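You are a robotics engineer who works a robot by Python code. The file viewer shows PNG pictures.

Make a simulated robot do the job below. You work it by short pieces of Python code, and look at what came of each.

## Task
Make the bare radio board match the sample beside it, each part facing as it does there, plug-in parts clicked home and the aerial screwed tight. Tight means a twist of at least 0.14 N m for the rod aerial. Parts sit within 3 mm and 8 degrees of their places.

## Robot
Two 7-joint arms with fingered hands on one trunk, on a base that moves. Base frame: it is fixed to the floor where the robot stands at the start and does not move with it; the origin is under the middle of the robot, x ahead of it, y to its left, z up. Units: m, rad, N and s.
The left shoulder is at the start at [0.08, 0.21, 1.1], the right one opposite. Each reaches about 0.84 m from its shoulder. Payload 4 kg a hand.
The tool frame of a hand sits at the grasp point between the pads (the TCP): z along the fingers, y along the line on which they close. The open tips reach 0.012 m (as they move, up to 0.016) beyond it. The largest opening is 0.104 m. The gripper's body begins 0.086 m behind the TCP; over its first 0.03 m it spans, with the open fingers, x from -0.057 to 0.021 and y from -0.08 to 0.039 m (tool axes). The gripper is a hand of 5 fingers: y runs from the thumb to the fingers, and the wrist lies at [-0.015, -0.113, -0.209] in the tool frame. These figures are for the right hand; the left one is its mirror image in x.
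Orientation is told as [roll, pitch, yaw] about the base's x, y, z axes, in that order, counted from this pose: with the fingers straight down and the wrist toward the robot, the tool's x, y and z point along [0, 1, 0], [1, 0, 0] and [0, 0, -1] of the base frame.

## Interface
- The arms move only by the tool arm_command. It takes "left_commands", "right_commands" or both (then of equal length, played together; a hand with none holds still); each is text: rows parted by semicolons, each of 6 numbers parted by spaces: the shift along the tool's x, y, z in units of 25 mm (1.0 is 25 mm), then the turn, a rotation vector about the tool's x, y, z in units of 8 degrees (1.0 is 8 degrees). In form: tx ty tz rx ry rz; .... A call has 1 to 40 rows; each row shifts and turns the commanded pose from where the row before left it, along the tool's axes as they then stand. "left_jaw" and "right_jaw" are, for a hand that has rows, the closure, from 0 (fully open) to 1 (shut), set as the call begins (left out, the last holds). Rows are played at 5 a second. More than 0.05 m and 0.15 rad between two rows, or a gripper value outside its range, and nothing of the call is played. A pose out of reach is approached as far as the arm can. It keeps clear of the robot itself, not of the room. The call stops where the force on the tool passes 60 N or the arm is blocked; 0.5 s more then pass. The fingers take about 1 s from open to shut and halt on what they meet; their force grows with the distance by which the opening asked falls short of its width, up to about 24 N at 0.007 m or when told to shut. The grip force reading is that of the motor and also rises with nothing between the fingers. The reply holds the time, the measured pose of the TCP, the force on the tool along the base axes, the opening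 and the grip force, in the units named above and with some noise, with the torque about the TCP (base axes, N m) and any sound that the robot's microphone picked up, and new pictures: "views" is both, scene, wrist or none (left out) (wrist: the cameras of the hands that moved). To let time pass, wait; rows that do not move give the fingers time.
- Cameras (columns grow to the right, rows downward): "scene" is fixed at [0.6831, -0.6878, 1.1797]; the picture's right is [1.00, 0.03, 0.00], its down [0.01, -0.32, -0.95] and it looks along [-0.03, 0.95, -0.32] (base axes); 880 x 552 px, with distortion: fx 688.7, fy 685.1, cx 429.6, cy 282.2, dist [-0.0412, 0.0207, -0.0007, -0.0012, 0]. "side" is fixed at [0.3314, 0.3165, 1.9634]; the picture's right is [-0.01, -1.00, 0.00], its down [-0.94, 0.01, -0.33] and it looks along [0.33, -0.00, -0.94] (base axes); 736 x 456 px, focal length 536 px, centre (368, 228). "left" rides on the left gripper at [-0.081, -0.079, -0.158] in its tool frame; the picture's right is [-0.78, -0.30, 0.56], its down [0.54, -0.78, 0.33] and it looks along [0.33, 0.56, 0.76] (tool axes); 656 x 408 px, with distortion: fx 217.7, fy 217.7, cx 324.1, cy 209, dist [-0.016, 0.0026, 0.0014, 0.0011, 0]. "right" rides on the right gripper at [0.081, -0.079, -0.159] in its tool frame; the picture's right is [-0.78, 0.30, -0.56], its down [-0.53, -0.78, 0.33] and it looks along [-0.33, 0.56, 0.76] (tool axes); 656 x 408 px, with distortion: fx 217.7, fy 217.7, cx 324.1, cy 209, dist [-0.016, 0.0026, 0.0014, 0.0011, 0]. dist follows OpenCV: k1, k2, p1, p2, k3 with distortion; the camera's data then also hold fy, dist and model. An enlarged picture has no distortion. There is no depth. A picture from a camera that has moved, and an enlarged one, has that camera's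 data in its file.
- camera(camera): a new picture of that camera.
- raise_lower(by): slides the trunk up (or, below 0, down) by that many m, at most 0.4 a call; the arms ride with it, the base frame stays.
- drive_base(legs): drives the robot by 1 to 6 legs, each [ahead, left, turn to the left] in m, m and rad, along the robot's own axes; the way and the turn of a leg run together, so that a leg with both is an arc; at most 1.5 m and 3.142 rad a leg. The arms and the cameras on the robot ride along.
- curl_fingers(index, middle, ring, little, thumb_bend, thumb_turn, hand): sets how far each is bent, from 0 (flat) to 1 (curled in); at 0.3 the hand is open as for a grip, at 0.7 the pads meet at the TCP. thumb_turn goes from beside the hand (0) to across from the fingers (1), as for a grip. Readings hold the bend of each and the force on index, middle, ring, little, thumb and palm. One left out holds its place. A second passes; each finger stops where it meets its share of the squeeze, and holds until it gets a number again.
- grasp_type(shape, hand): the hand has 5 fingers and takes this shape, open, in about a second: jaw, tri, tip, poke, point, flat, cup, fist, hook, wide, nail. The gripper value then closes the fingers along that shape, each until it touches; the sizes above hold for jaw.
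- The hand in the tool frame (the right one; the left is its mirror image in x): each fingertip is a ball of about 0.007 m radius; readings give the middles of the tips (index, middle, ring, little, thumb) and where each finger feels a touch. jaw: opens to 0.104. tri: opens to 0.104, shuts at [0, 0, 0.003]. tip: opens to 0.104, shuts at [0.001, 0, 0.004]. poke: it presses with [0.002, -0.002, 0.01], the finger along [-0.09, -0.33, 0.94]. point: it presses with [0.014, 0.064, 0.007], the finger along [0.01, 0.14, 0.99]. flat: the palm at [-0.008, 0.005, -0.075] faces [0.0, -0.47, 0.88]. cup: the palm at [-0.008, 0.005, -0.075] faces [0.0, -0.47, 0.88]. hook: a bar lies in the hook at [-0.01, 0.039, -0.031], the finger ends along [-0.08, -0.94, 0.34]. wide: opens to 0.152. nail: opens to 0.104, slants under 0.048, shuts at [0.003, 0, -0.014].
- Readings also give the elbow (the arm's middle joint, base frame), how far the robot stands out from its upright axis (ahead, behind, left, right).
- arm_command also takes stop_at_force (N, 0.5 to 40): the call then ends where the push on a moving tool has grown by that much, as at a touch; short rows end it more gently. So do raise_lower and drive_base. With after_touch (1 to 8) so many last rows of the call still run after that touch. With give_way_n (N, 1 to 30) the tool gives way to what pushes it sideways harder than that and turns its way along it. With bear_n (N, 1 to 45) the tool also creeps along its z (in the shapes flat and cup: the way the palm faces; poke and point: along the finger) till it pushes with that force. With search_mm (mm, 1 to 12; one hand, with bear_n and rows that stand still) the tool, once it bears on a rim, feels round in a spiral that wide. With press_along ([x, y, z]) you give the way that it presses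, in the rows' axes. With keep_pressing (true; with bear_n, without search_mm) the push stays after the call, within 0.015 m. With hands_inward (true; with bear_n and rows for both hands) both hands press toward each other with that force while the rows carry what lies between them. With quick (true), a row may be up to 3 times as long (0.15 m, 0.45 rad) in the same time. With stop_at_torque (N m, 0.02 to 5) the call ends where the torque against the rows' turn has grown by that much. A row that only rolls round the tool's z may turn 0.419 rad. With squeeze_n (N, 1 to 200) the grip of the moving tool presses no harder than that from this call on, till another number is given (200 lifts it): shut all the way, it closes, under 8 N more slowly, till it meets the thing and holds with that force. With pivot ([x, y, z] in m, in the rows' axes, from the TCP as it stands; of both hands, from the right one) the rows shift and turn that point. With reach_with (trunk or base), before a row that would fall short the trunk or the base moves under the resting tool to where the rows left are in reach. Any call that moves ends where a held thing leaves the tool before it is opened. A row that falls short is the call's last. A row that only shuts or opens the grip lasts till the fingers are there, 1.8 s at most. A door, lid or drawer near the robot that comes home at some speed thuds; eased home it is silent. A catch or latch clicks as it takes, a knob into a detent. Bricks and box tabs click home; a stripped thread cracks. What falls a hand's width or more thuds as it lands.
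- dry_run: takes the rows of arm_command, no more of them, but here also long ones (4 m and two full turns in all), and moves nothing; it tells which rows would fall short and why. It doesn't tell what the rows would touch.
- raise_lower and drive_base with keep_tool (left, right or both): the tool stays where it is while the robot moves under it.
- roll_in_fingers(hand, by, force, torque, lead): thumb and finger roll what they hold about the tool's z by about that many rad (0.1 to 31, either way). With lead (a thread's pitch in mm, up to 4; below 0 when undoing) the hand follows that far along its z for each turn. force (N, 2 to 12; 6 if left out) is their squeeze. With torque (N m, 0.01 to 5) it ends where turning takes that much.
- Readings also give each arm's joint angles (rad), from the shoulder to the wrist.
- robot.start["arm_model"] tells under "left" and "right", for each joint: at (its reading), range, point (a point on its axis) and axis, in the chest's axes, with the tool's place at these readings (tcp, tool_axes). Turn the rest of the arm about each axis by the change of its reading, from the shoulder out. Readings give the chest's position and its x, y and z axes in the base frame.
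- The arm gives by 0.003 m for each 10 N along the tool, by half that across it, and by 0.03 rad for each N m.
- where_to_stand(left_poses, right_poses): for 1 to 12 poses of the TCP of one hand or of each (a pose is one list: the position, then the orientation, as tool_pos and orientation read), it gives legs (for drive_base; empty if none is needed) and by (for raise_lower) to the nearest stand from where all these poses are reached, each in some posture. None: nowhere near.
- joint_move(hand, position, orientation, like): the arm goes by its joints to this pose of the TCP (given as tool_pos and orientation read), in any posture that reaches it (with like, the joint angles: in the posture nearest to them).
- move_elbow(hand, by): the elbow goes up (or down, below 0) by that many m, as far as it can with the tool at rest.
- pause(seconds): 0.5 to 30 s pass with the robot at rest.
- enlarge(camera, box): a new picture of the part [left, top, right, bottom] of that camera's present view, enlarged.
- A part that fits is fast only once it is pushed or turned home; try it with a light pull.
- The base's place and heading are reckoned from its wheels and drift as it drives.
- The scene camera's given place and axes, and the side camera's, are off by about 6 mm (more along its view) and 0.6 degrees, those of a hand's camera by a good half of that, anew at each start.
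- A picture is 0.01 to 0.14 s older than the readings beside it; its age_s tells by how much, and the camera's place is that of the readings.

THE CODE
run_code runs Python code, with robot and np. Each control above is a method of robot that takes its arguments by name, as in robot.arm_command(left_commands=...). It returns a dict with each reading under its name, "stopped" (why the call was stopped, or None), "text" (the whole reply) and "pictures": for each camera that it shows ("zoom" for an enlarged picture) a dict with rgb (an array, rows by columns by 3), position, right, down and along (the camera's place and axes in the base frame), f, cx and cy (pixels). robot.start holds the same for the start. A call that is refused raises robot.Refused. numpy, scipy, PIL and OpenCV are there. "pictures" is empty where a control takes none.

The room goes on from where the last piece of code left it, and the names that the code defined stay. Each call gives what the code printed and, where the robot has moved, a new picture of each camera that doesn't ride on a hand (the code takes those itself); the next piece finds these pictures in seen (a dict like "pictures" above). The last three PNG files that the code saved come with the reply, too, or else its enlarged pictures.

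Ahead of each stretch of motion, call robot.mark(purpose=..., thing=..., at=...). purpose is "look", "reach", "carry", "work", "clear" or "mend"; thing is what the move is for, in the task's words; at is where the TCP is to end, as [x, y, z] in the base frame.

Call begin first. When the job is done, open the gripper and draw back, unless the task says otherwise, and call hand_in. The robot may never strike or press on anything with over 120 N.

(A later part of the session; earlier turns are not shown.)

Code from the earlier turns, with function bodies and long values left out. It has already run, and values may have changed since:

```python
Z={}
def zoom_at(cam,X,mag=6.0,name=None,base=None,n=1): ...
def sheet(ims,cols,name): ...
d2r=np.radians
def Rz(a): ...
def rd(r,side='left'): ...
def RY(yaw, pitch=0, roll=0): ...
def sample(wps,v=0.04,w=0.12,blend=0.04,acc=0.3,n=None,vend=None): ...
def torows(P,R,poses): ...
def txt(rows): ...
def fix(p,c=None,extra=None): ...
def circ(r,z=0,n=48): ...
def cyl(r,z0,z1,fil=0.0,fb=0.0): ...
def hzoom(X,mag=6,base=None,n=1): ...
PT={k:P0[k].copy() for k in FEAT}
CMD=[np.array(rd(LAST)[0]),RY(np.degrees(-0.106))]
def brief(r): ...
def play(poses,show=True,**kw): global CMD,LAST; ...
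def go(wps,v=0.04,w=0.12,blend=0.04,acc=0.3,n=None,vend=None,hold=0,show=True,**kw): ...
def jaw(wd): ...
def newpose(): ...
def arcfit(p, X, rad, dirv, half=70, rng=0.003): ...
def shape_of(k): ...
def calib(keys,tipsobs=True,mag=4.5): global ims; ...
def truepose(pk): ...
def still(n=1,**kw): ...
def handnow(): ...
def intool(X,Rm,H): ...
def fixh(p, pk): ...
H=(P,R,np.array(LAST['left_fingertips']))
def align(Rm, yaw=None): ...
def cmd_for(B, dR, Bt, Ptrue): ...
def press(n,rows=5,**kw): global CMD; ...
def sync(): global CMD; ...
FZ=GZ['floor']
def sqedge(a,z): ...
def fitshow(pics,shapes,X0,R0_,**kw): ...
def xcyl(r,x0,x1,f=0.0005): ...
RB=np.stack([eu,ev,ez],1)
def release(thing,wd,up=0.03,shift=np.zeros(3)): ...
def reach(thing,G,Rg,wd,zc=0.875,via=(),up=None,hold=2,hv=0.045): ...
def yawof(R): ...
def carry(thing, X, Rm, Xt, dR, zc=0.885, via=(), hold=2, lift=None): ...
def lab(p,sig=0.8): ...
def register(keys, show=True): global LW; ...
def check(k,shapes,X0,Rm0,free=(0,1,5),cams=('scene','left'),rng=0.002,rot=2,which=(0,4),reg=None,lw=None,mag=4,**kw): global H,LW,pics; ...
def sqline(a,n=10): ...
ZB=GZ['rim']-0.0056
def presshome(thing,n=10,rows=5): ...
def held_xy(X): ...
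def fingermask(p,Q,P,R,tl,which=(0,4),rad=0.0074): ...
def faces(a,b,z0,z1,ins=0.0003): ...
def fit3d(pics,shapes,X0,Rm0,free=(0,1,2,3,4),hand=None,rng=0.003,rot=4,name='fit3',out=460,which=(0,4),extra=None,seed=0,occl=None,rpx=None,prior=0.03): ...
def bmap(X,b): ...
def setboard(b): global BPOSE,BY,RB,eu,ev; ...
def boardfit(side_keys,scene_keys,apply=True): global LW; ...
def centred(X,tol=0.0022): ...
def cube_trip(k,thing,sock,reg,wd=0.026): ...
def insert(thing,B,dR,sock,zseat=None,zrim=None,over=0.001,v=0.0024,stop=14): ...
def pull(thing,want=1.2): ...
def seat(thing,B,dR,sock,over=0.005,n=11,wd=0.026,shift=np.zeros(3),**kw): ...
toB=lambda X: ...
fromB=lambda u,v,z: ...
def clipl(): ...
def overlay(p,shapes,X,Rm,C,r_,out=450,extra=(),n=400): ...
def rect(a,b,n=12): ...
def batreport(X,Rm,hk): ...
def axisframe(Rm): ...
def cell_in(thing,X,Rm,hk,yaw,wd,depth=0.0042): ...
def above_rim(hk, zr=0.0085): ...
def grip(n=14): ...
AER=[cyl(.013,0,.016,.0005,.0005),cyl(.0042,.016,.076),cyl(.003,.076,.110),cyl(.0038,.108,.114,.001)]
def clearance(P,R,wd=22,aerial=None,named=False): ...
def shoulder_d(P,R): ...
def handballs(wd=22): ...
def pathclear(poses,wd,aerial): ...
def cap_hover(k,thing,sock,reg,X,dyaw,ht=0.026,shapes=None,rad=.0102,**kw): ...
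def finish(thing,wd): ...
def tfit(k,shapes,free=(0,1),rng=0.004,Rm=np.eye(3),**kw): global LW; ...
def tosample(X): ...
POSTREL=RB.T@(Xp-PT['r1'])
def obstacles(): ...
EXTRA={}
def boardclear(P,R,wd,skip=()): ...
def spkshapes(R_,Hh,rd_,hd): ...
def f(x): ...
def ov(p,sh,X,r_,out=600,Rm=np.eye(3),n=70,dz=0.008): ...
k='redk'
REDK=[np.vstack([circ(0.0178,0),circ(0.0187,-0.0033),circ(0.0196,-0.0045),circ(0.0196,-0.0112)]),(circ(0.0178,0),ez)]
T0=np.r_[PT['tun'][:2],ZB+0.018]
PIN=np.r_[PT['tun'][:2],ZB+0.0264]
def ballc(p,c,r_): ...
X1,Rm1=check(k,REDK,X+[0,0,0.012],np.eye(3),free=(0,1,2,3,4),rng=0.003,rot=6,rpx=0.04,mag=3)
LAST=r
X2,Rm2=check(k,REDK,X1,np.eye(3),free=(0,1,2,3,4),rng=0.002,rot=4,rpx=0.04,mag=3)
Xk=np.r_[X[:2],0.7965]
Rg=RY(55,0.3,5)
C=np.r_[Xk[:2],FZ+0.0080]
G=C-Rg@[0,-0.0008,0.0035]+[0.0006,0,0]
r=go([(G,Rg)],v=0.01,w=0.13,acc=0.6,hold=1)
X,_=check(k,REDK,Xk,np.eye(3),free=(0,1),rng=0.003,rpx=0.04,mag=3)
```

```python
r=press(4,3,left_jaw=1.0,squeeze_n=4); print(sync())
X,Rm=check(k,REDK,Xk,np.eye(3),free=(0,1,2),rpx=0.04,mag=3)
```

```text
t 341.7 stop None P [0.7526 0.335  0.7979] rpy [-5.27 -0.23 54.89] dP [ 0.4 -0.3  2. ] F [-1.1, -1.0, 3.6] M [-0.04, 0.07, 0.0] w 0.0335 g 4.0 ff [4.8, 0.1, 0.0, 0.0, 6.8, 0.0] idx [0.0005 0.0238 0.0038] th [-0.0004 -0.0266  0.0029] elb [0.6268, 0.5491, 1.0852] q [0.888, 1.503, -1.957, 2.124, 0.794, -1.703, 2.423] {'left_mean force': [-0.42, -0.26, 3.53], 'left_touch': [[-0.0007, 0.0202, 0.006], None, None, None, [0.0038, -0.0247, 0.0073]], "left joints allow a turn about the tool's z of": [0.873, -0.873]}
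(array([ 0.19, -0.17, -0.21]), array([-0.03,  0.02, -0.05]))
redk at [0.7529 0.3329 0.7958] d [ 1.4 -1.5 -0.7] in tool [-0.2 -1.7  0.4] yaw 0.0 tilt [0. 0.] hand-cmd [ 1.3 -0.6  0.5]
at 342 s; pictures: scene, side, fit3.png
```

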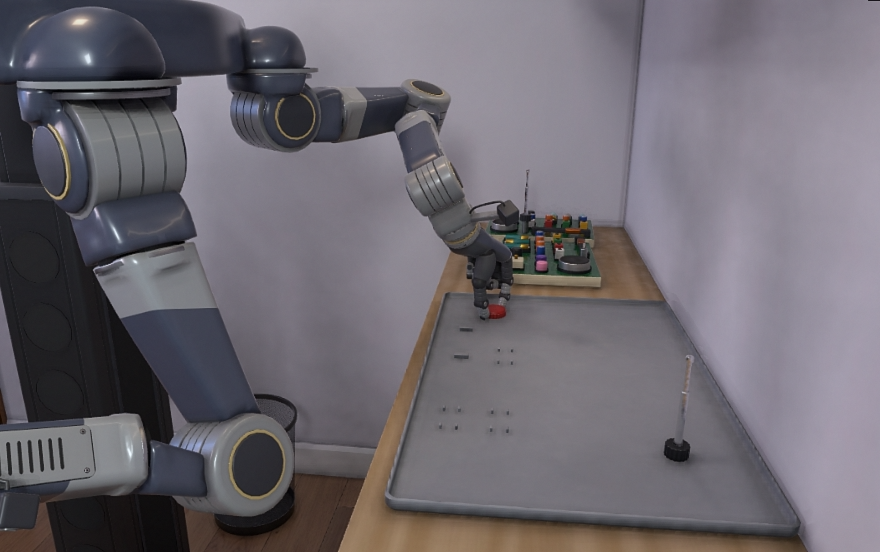

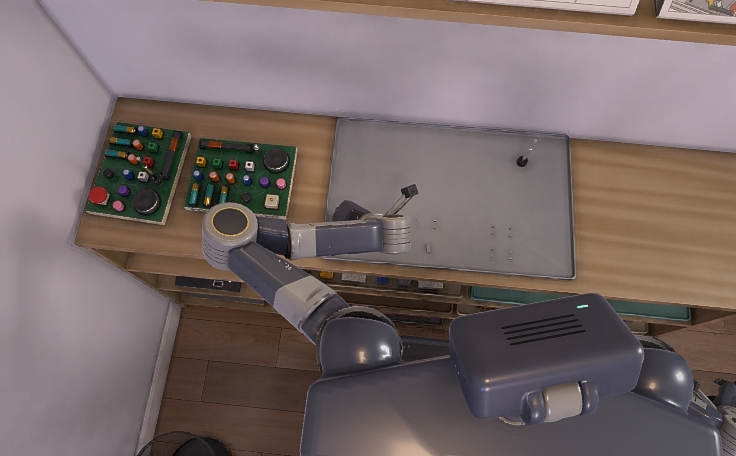

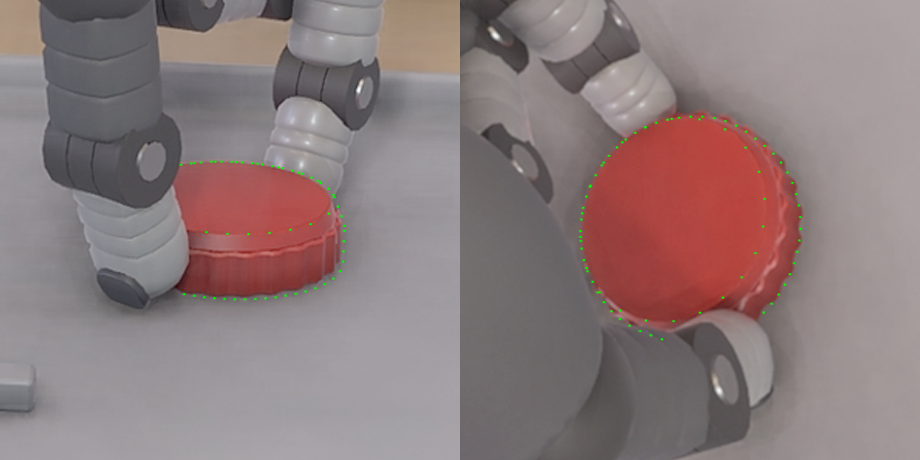

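```python
Xh=np.r_[(X[:2]+np.array(H[0][:2])+(H[1]@[-0.0002,-0.0015,0])[:2])/2,0.7965]
Xt=PIN+[0,0,0.003+0.012]
T,Rt=cmd_for(Xh,np.eye(3),Xt,CMD[0]); T=T+[0.0007,-0.0005,0]
robot.mark(purpose='carry',thing='red knob',at=list(T))
w=[(np.r_[CMD[0][:2],0.818],CMD[1]),(np.r_[T[:2]+[-0.018,-0.07],0.852],Rt),(T+[0,0,0.005],Rt),(T,Rt)]
poses=sample([tuple(CMD)]+w,0.036,0.135,[0.015,0.04,0.004],0.22,None,0.2); poses+=[poses[-1]]*1
print(len(poses),np.round([p for p,_ in poses],3))
d=robot.dry_run(left_commands=txt(torows(*CMD,poses)))['text']; assert d.startswith('every row')
r=play(poses)
if not r['stopped']:
    X,Rm=check(k,REDK,Xt,np.eye(3),free=(0,1,2,3,4),rng=0.003,rot=5,extra=[circ(0.003)+PIN,sqline(.028)@RB.T+T0,sqline(.0324)@RB.T+PT['tun'],circ(0.0085)+np.r_[PT['r6'][:2],ZB+0.0183],circ(0.0085)+np.r_[PT['r5'][:2],ZB+0.0183]],rpx=0.05,mag=2.5,out=600)
    print('bottom-pin',(X-0.012*Rm[:,2]-PIN)*1000)
```

```text
12 [[0.752 0.335 0.803]
 [0.753 0.338 0.816]
 [0.758 0.357 0.824]
 [0.765 0.383 0.831]
 [0.773 0.413 0.839]
 [0.782 0.443 0.846]
 [0.79  0.473 0.85 ]
 [0.796 0.498 0.85 ]
 [0.801 0.516 0.848]
 [0.804 0.529 0.847]
 [0.805 0.531 0.842]
 [0.805 0.531 0.842]]
t 345.1 stop None P [0.8038 0.5314 0.841 ] rpy [-5.16 -0.23 54.89] dP [-0.7  0.4 -1.4] F [-0.2, 0.0, -0.3] M [0.0, 0.0, -0.03] w 0.0333 g 4.0 ff [4.4, 0.1, 0.0, 0.1, 4.1, 0.1] idx [0.0005 0.0238 0.0038] th [-0.0004 -0.0266  0.0029] elb [0.4718, 0.6201, 1.1365] q [1.456, 1.684, -1.848, 1.901, 0.899, -1.215, 1.752] {'left_touch': [[-0.0002, 0.0197, 0.0042], None, None, None, [-0.0004, -0.0208, 0.0049]], "left joints allow a turn about the tool's z of": [0.698, -1.745]}
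redk at [0.8043 0.5292 0.8407] d [-0.1 -0.2 -2.4] in tool [-0.7 -1.1  0.8] yaw 0.0 tilt [-0.1  0.1] hand-cmd [-0.3 -0.4 -0.9]
bottom-pin [-0.0869 -0.2552  0.5822]
at 345 s; pictures: scene, side, fit3.png
```

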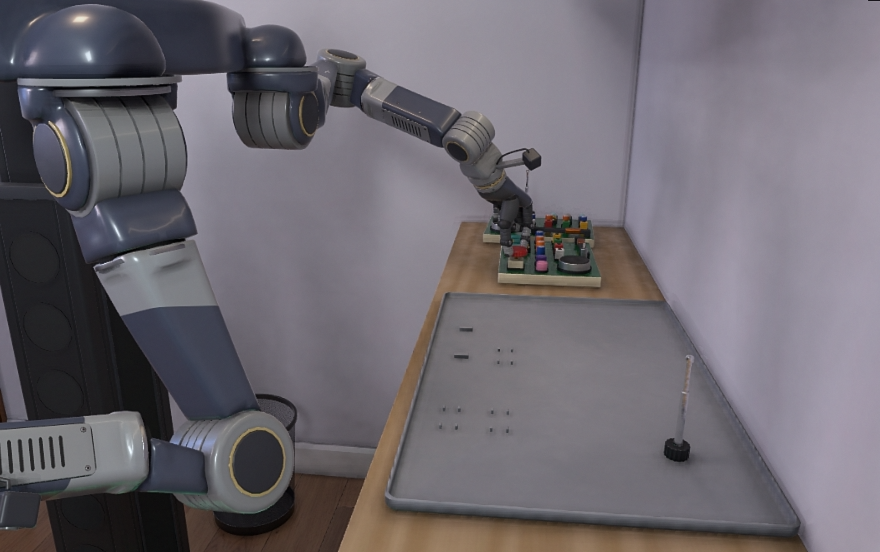

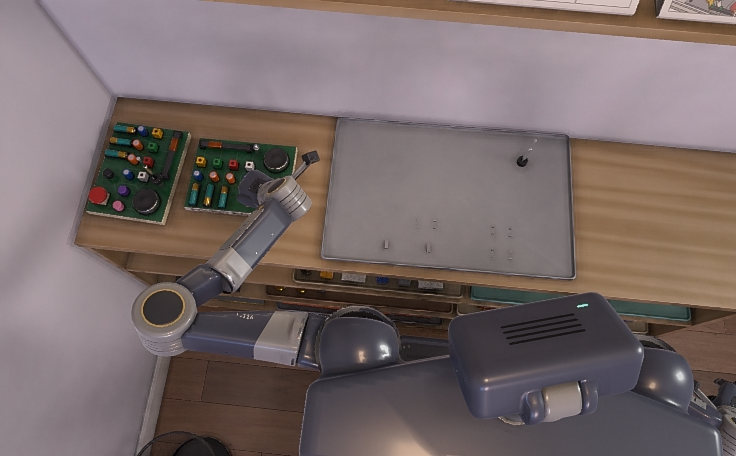

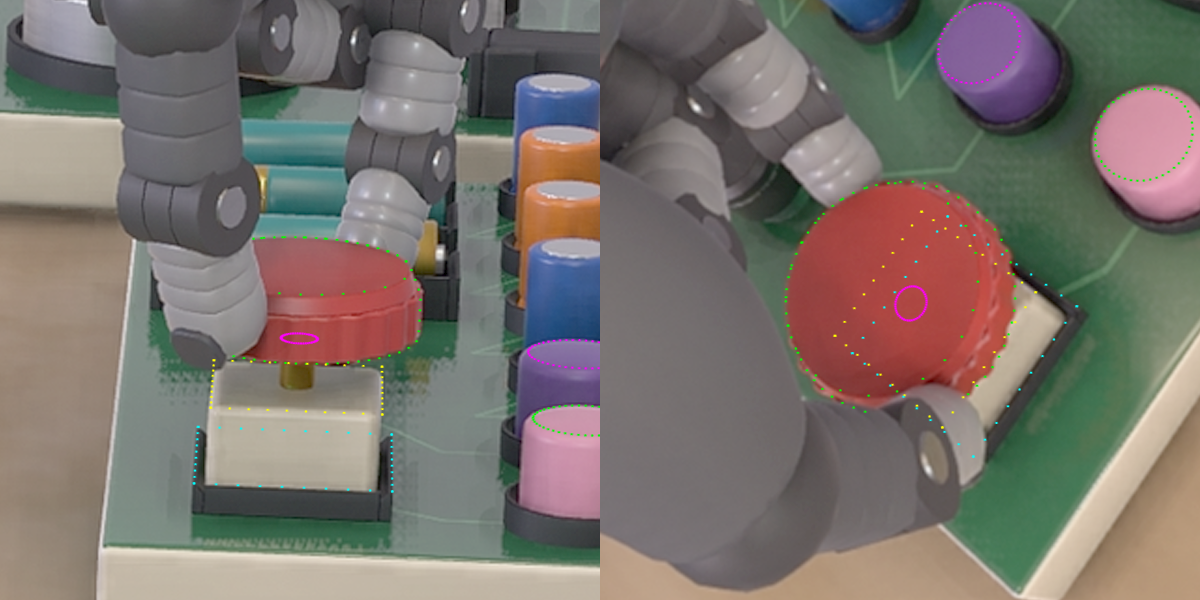

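```python
B=X-0.012*Rm[:,2]; tgt=np.r_[PIN[0]-0.0003,PIN[1],ZB+0.018+0.0003]
w2=cmd_for(B,np.eye(3),tgt,H[0]); w1=cmd_for(B,np.eye(3),np.r_[tgt[:2],B[2]-0.0012],H[0])
robot.mark(purpose='carry',thing='red knob',at=list(w2[0]))
r=go([w1,w2],v=0.0026,blend=0.001,acc=1,hold=1,stop_at_force=4)
if r['stopped']: print(sync())
X,Rm=check(k,REDK,np.r_[PIN[:2],rd(LAST)[0][2]],np.eye(3),free=(0,1,2,3,4),rng=0.003,rot=5,extra=[sqline(.028)@RB.T+T0],rpx=0.04,mag=2.5)
print('top above board',(X[2]-ZB)*1000,(X-PIN)*1000)
```

```text
t 346.3 stop None P [0.8049 0.5315 0.834 ] rpy [-5.16 -0.34 54.89] dP [0.6 0.2 0.3] F [0.4, -0.1, 0.8] M [-0.02, -0.02, 0.02] w 0.033 g 4.0 ff [4.6, 0.0, 0.0, 0.0, 4.4, 0.1] idx [0.0005 0.0238 0.0038] th [-0.0004 -0.0266  0.0029] elb [0.4742, 0.6183, 1.1356] q [1.449, 1.681, -1.874, 1.895, 0.881, -1.197, 1.772] {'left_touch': [[0.0003, 0.0192, 0.0036], None, None, None, [0.0003, -0.0216, 0.0042]], "left joints allow a turn about the tool's z of": [0.698, -1.745]}
redk at [0.8046 0.5307 0.8325] d [ 0.2  1.2 -1.5] in tool [-0.4 -1.   0.8] yaw 0.0 tilt [-0.1  0.4] hand-cmd [ 0.5  0.5 -0.4]
top above board 30.702325276424137 [0.2323 1.2361 4.3023]
at 346 s; pictures: scene, side, fit3.png
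```

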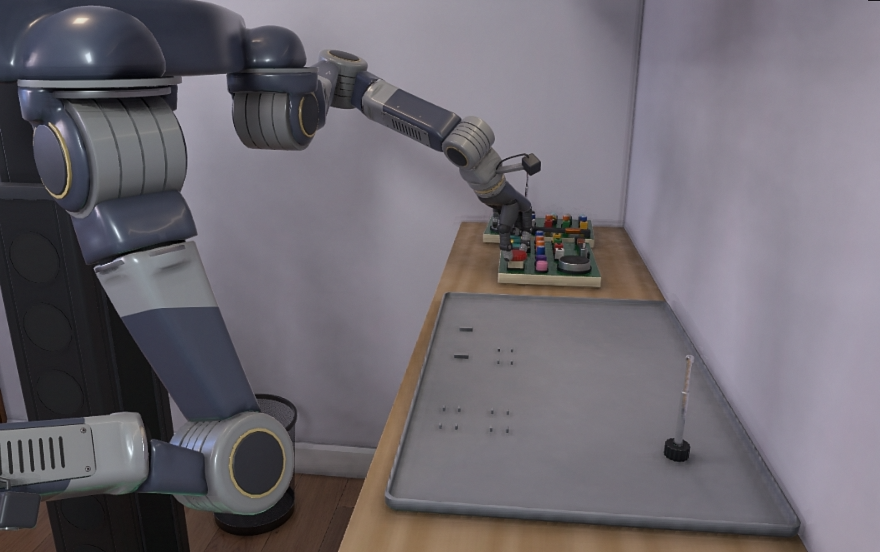

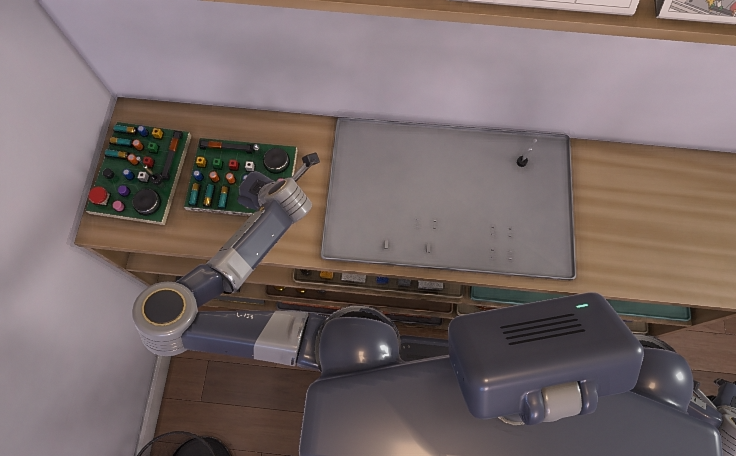

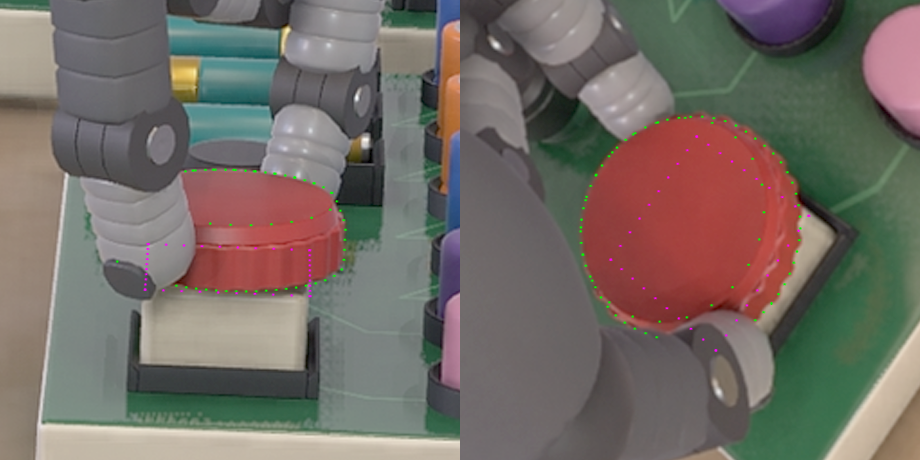

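```python
robot.mark(purpose='work',thing='red knob',at=list(CMD[0]))
r=press(12,5,squeeze_n=11); print(sync(), r.get('heard'))
X,Rm=check(k,REDK,X,np.eye(3),free=(0,1,2,3,4),rng=0.002,rot=4,extra=[sqline(.028)@RB.T+T0],rpx=0.04,mag=2.5)
print('top above board',(X[2]-ZB)*1000,(X-PIN)*1000)
```

```text
t 347.5 stop None P [0.8034 0.531  0.8311] rpy [-5.27 -0.63 54.83] dP [-0.9 -0.3 -2.6] F [-1.0, -1.0, 10.9] M [-0.04, 0.0, -0.01] w 0.033 g 10.2 ff [11.7, 0.0, 0.1, 0.0, 12.5, 0.1] idx [-0.001   0.0235  0.0046] th [-0.0011 -0.0257  0.0024] elb [0.4761, 0.6195, 1.1297] q [1.449, 1.667, -1.883, 1.892, 0.86, -1.194, 1.777] {'left_mean force': [-0.22, -0.39, 7.35], 'left_touch': [[-0.0005, 0.0192, 0.0045], None, None, None, [-0.0011, -0.0212, 0.0028]], "left joints allow a turn about the tool's z of": [0.698, -1.745], 'heard': 'snap'}
(array([-0.49,  0.05, -8.91]), array([-0.01, -0.01, -0.  ])) snap
redk at [0.8042 0.5289 0.8318] d [-0.4 -1.8 -0.7] in tool [-1.8 -1.4 -2.8] yaw 0.0 tilt [-0.   0.8] hand-cmd [-0.1 -0.3  4. ]
top above board 30.03020933409872 [-0.1364 -0.5569  3.6302]
at 348 s; pictures: scene, side, fit3.png
```

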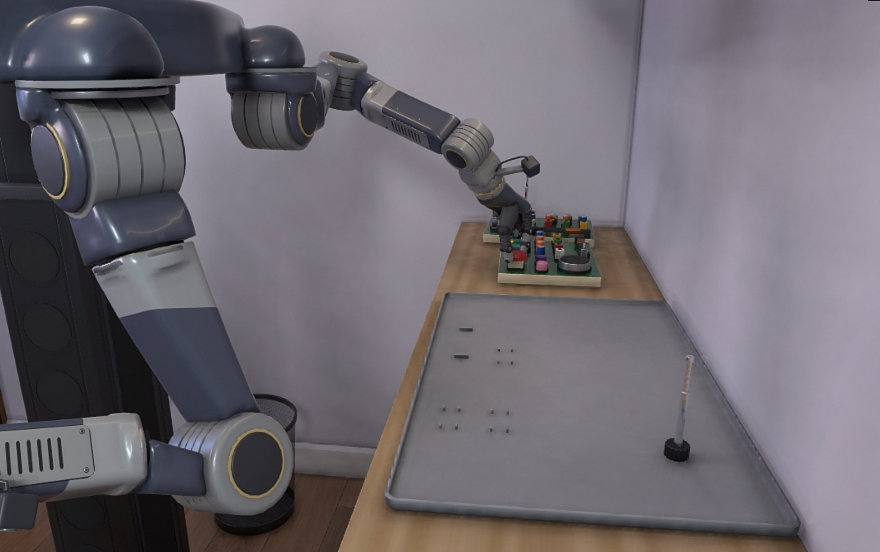

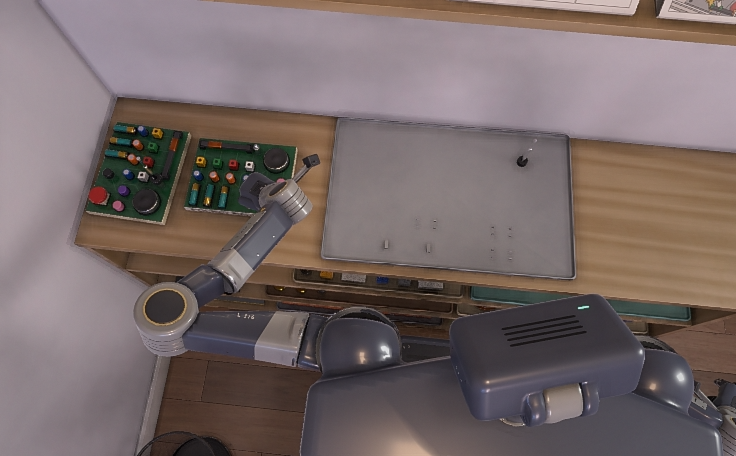

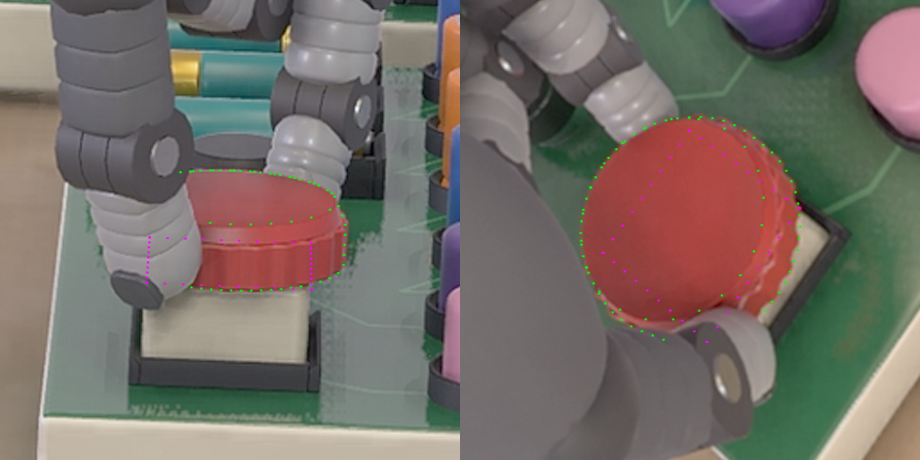

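```python
ok=pull('red knob',want=1.0)
print(ok)
if ok:
    r=release('red knob',0.046); print(r.get('heard'))
X,Rm=check(k,REDK,X,np.eye(3),free=(0,1,2,3,4),rng=0.002,rot=4,extra=[sqline(.028)@RB.T+T0],rpx=0.04,mag=2.5)
print('top above board',(X[2]-ZB)*1000,(X-PIN)*1000)
```

```text
t 348.4 stop None P [0.8043 0.5308 0.8324] rpy [-5.16 -0.23 54.72] dP [ 0.6 -0.4  0.1] F [1.1, -0.6, 0.7] M [0.01, 0.02, 0.0] w 0.0324 g 10.7 ff [10.9, 0.0, 0.0, 0.1, 11.0, 0.0] idx [0.0007 0.024  0.0042] th [-0.0002 -0.0263  0.0029] elb [0.4709, 0.6203, 1.135] q [1.45, 1.672, -1.874, 1.895, 0.874, -1.201, 1.768] {'left_mean force': [0.12, -0.31, 1.12], 'left_touch': [[-0.0004, 0.0187, 0.0044], None, None, None, [-0.0011, -0.0216, 0.0044]], "left joints allow a turn about the tool's z of": [0.698, -1.745]}
t 348.8 stop None P [0.8037 0.5311 0.8322] rpy [-5.27 -0.29 54.72] dP [ 0.  -0.1  2.9] F [0.4, -0.3, 3.3] M [0.05, 0.02, 0.0] w 0.0324 g 10.8 ff [11.2, 0.1, 0.0, 0.0, 11.4, 0.0] idx [0.0007 0.024  0.0042] th [-0.0002 -0.0263  0.0029] elb [0.477, 0.6175, 1.1333] q [1.45, 1.669, -1.876, 1.895, 0.869, -1.199, 1.772] {'left_touch': [[-0.0003, 0.0186, 0.0039], None, None, None, [-0.0008, -0.0208, 0.0027]], "left joints allow a turn about the tool's z of": [0.698, -1.745]}
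True
t 350.1 stop None P [0.8042 0.5317 0.8289] rpy [-5.16 -0.17 54.95] dP [ 0.5  0.5 -0.4] F [-0.4, 0.1, 0.7] M [-0.01, -0.02, 0.01] w 0.0458 g 0.1 ff [0.1, 0.1, 0.0, 0.0, 0.0, 0.0] idx [-0.0007  0.0291  0.0042] th [ 0.     -0.031   0.0026] elb [0.477, 0.6189, 1.1296] q [1.45, 1.665, -1.88, 1.894, 0.866, -1.199, 1.773] {'left_mean force': [-0.34, -0.13, 1.59], "left joints allow a turn about the tool's z of": [0.698, -1.745]}
None
redk at [0.8046 0.5284 0.832 ] d [ 0.4 -0.5  0.2] in tool [-1.3 -0.7 -2.1] yaw -0.0 tilt [0.4 0.9] hand-cmd [ 0.5 -1.5  0.6]
top above board 30.268663063122148 [ 0.289  -1.0663  3.8687]
at 350 s; pictures: scene, side, fit3.png
```

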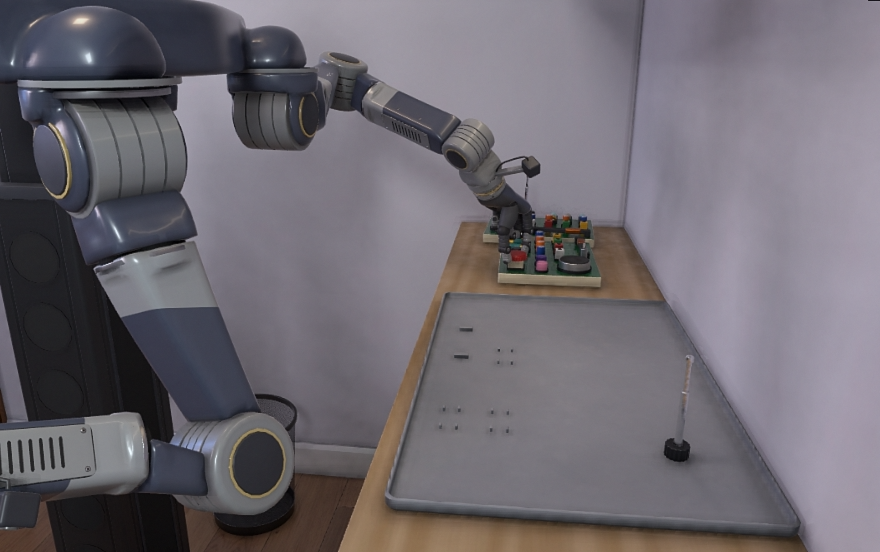

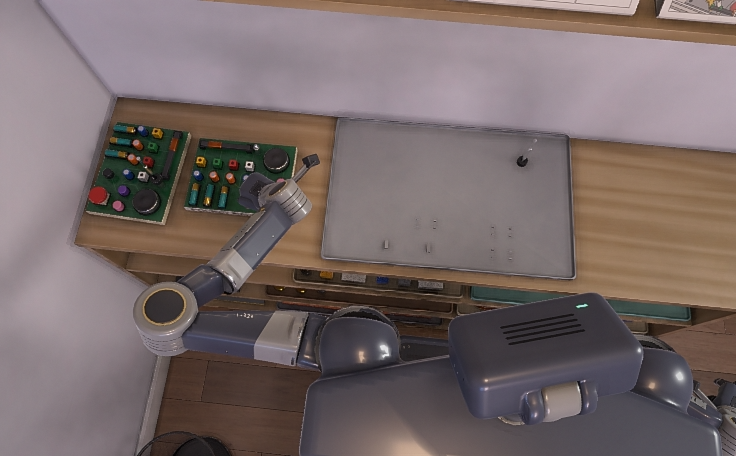

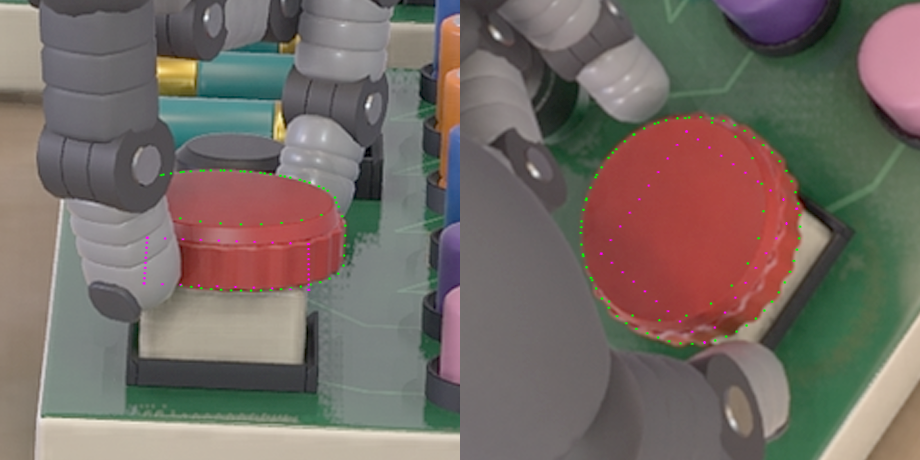

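```python
k='aerial'; EXTRA['redk']=(*PT['tun'][:2],0.02,ZB+0.0302)
print([ (np.round((s[0] if isinstance(s,tuple) else s).min(0)*1000,1),np.round((s[0] if isinstance(s,tuple) else s).max(0)*1000,1)) for s in AER])
pa=[fix(zoom_at(c,PT[k]+[0,0,0.057],m,n=3,base=fix(robot.start['pictures'][c]))) for c,m in (('scene',4),('side',6))]
LW=1.0; X,Rm=fit3d(pa,AER,PT[k],np.eye(3),free=(0,1),rng=0.002,rpx=0.068,name='f_aer',out=800); print(X,(X-PT[k])*1000)
pr=robot.camera(camera='right')['pictures']['right']; pl_=robot.camera(camera='left')['pictures']['left']
sheet([pr['rgb'],pl_['rgb']],2,'hands')
Xs_=tosample(PT['r1']+RB@POSTREL); print('sample post',Xs_)
Xq,_=fit3d([Z['s3']],AER[:2],Xs_,np.eye(3),free=(0,2),rng=0.003,rpx=0.04,name='f_saer',out=600); print(Xq,(Xq[2]-ZB)*1000)
```

```text
[(array([-13., -13.,   0.]), array([13., 13., 16.])), (array([-4.2, -4.2, 16. ]), array([ 4.2,  4.2, 76. ])), (array([-3., -3., 76.]), array([  3.,   3., 110.])), (array([ -3.8,  -3.8, 108. ]), array([  3.8,   3.8, 114. ]))]
[ 0.9175 -0.0685  0.7844] [0.445  0.0885 0.    ]
sample post [0.8489 0.793  0.8302]
[0.8501 0.793  0.8305] 28.732658469832305
at 350 s; pictures: f_aer.png, hands.png, f_saer.png
```

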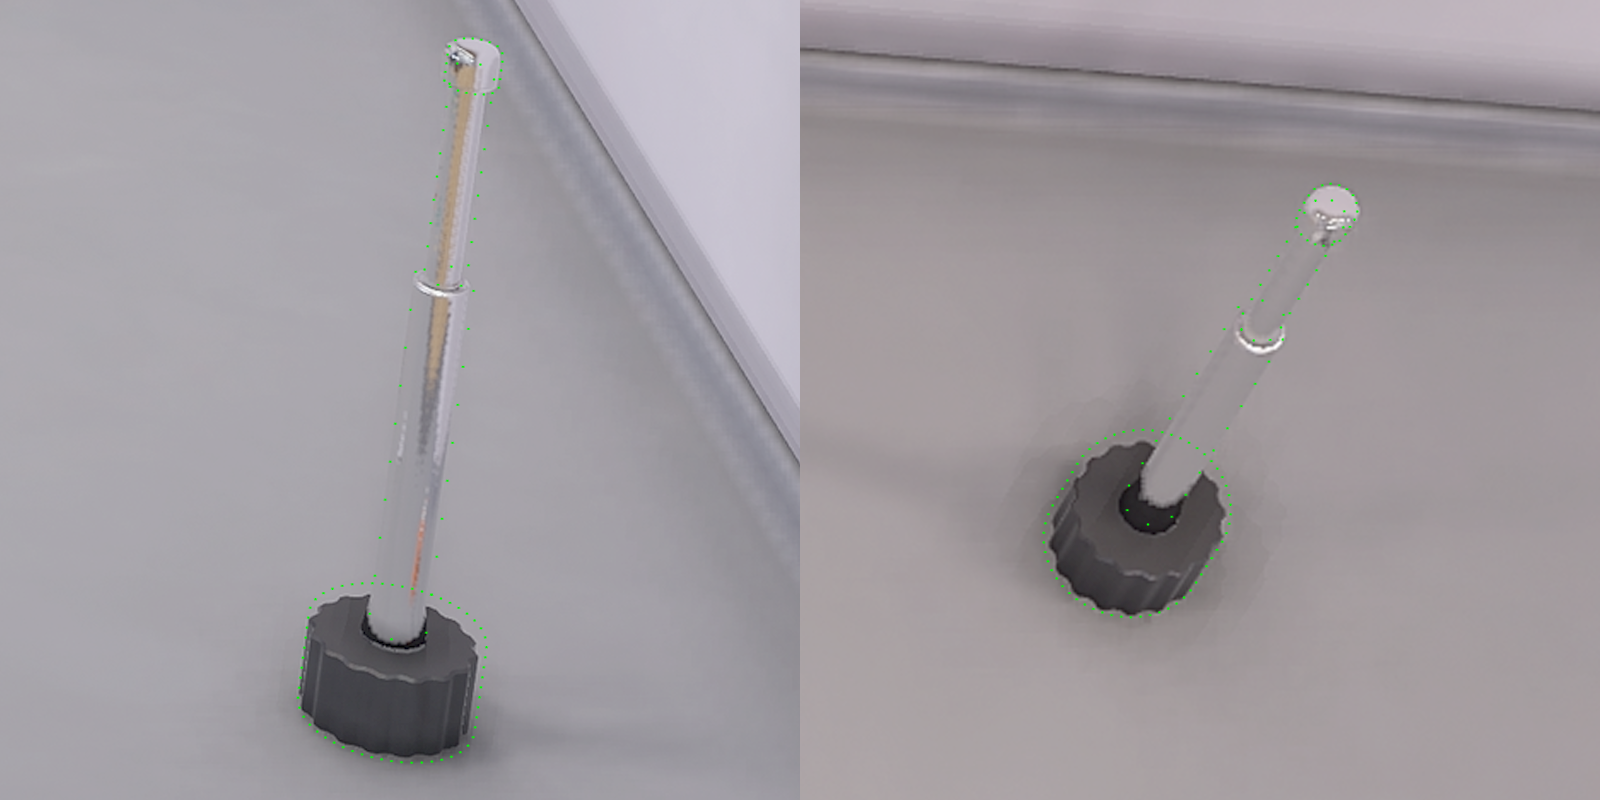

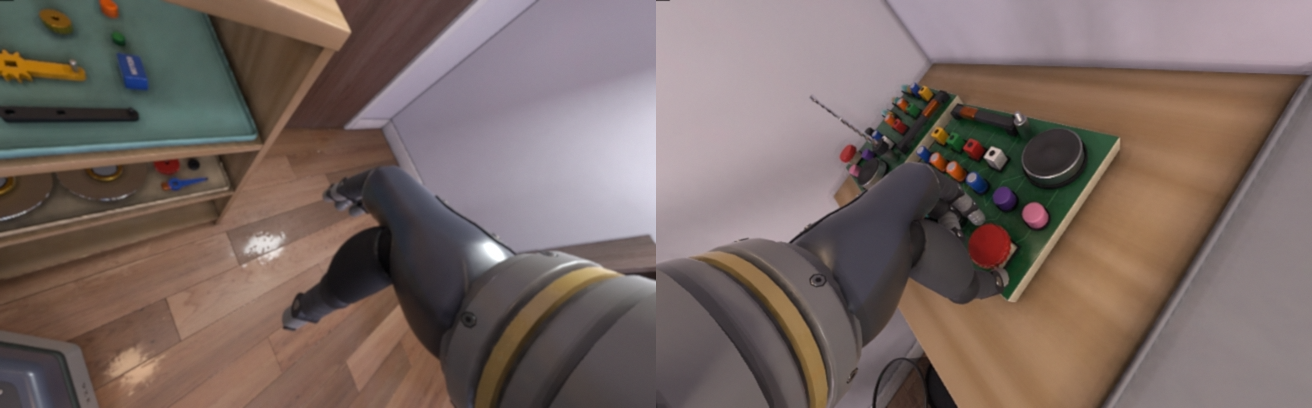

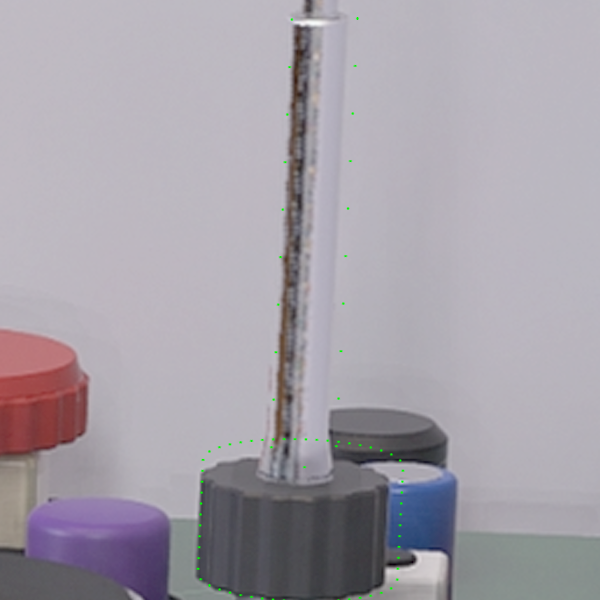

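```python
AER=[cyl(0.0122,0,0.0141),cyl(0.0036,0.0145,0.076),cyl(0.0025,0.076,0.108),cyl(0.0036,0.108,0.114,0.001)]
LW=1.0; X,Rm=fit3d(pa,AER,PT[k],np.eye(3),free=(0,1),rng=0.0015,rpx=0.068,name='f_aer',out=800); print(X,(X-PT[k])*1000); PT[k]=X.copy()
Xq,_=fit3d([Z['s3']],AER[:1],Xs_,np.eye(3),free=(0,2),rng=0.002,rpx=0.03,name='f_saer',out=600); print(Xq,(Xq[2]-ZB)*1000)
def rodclear(P,R,wd,A,skip=(0,19),B_=None):
    B_=handballs(wd) if B_ is None else B_
    B_=np.vstack([B_,[[0.009,0.003,-0.0375,0.0075]]]); C=B_[:,:3]@R.T+P-A; best=[]
    for r_,z0,z1 in ((0.0123,0,0.0141),(0.0036,0.014,0.076),(0.0025,0.076,0.108),(0.0036,0.108,0.114)):
        dr=np.maximum(np.hypot(C[:,0],C[:,1])-r_,0); dz=np.maximum(np.maximum(C[:,2]-z1,z0-C[:,2]),0); best.append(np.hypot(dr,dz)-B_[:,3])
    d=np.min(best,0); d[list(skip)]=1; return round(float(d.min()*1000),1),(B_[d.argmin()]*1000).round().tolist()
for roll in (0,5,8,10,12):
    for h in (0.058,0.066):
        Rg=RY(15,0,roll); G=PT[k]+[0,0,h]-Rg@[-0.0003,-0.0012,0.0035]
        print(roll,h,rodclear(G,Rg,4,PT[k],skip=(0,1,19,20)),clearance(G,Rg,46),shoulder_d(G,Rg))
```

```text
[ 0.9172 -0.0687  0.7844] [ 0.1479 -0.0934  0.    ]
[0.8491 0.793  0.8303] 28.561871464736655
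0 0.058 (-1.5, [9.0, -3.0, -46.0, 7.0]) [np.float64(35.0)] 0.559
0 0.066 (-1.3, [9.0, -3.0, -46.0, 7.0]) [np.float64(35.0)] 0.558
5 0.058 (2.8, [9.0, -3.0, -46.0, 7.0]) [np.float64(36.1)] 0.543
5 0.066 (2.6, [9.0, 3.0, -38.0, 8.0]) [np.float64(36.1)] 0.542
8 0.058 (5.4, [9.0, -3.0, -46.0, 7.0]) [np.float64(36.8)] 0.534
8 0.066 (4.7, [9.0, 3.0, -38.0, 8.0]) [np.float64(36.8)] 0.533
10 0.058 (6.8, [9.0, 3.0, -38.0, 8.0]) [np.float64(37.2)] 0.527
10 0.066 (6.1, [9.0, 3.0, -38.0, 8.0]) [np.float64(37.2)] 0.527
12 0.058 (7.9, [9.0, 9.0, -28.0, 8.0]) [np.float64(37.6)] 0.521
12 0.066 (7.5, [9.0, 3.0, -38.0, 8.0]) [np.float64(37.6)] 0.521
at 350 s; pictures: f_aer.png, f_saer.png
```

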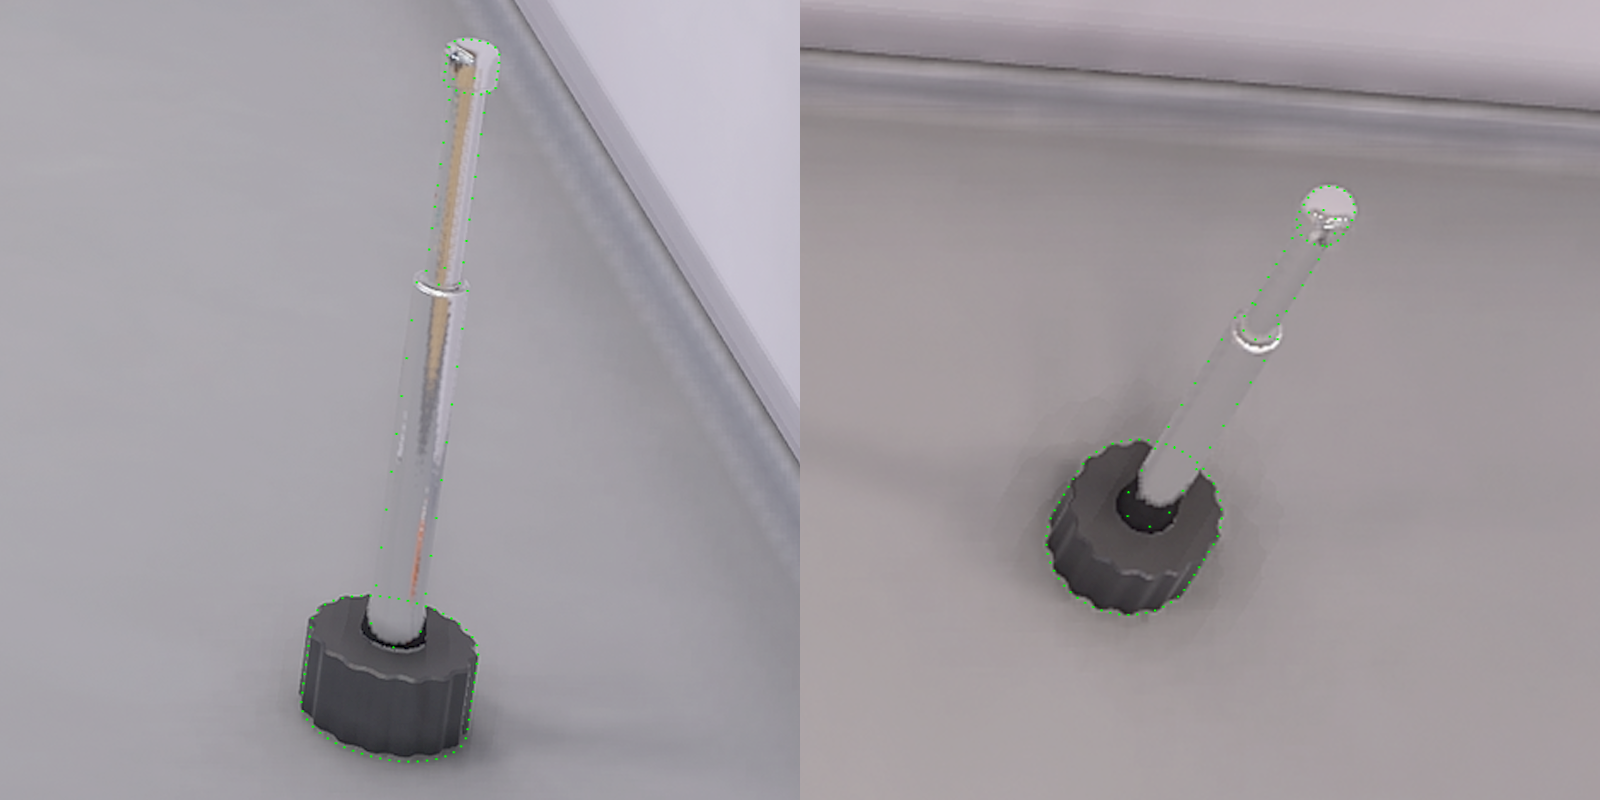

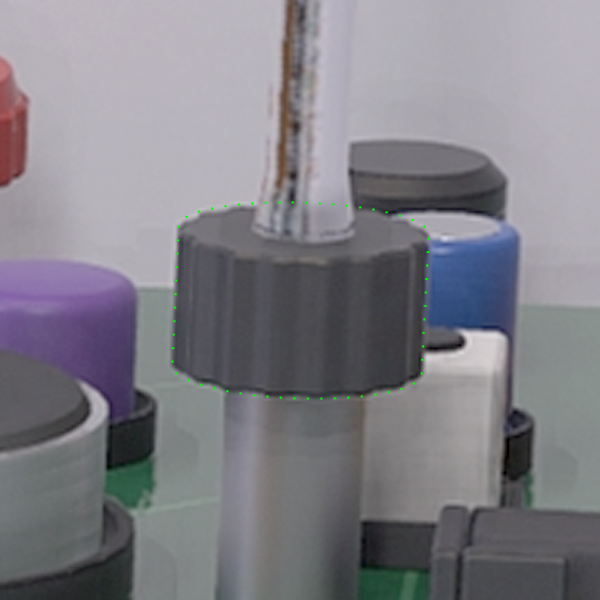

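```python
HP=0.063
Rg=RY(14,0,7); G=PT[k]+[0,0,HP]-Rg@[-0.0003,-0.0010,0.0035]; xh=Rz(d2r(14))@[0,1,0]
w=[(np.r_[CMD[0][:2],0.866],CMD[1]),(G+0.09*xh+[0,0,0.004],Rg),(G,Rg)]
poses=sample([tuple(CMD)]+w,0.046,0.135,[0.022,0.04],0.25,None,0.12); poses+=[poses[-1]]*2
print(len(poses),min(rodclear(p,q,46,PT[k],skip=())[0] for p,q in poses),min(clearance(p,q,46)[0] for p,q in poses),[list(boardclear(p,q,46,skip=('redk',)).values())[0] for p,q in poses[:6]],[list(boardclear(p,q,46).values())[0] for p,q in poses[:6]])
d=robot.dry_run(left_commands=txt(torows(*CMD,poses)))['text']; assert d.startswith('every row'),d
robot.mark(purpose='reach',thing='rod aerial',at=list(G))
r=play(poses)
H=handnow()
pics={'scene':zoom_at('scene',PT[k]+[0,0,0.057],4,n=2,base=fix(robot.start['pictures']['scene'])),'left':hzoom(PT[k]+[0,0,0.057],2,n=2)}
X,Rm=fit3d(list(pics.values()),AER,PT[k],np.eye(3),free=(0,1),hand=H,rng=0.002,rpx=0.068,out=700); print(X,(X-PT[k])*1000,'pinch point in tool',H[1].T@(X+[0,0,HP]-H[0])*1000,(H[0]-CMD[0])*1000)
```

```text
22 4.4 36.5 [19.4, 35.3, 36.0, 41.4, 72.1, 108.2] [3.5, 18.9, 23.1, 41.4, 72.1, 101.4]
t 355.3 stop None P [ 0.9194 -0.0685  0.8509] rpy [-6.7   0.06 13.75] dP [ 1.4 -0.8  0. ] F [0.3, 0.3, -0.2] M [0.02, -0.01, -0.02] w 0.0458 g 0.0 ff [0.0, 0.1, 0.1, 0.0, 0.0, 0.0] idx [-0.0007  0.0291  0.0042] th [ 0.     -0.031   0.0026] elb [0.7081, 0.2317, 1.0924] q [-0.274, 1.546, -1.695, 0.838, 0.983, -1.319, 1.618] {'left_mean force': [0.49, -0.09, -0.12], "left joints allow a turn about the tool's z of": [2.094, -0.524]}
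[ 0.917  -0.0686  0.7844] [-0.2828  0.1067  0.    ] pinch point in tool [-0.2682 -1.6455  2.1705] [ 0.4006  0.0616 -1.3171]
at 355 s; pictures: scene, side, fit3.png
```

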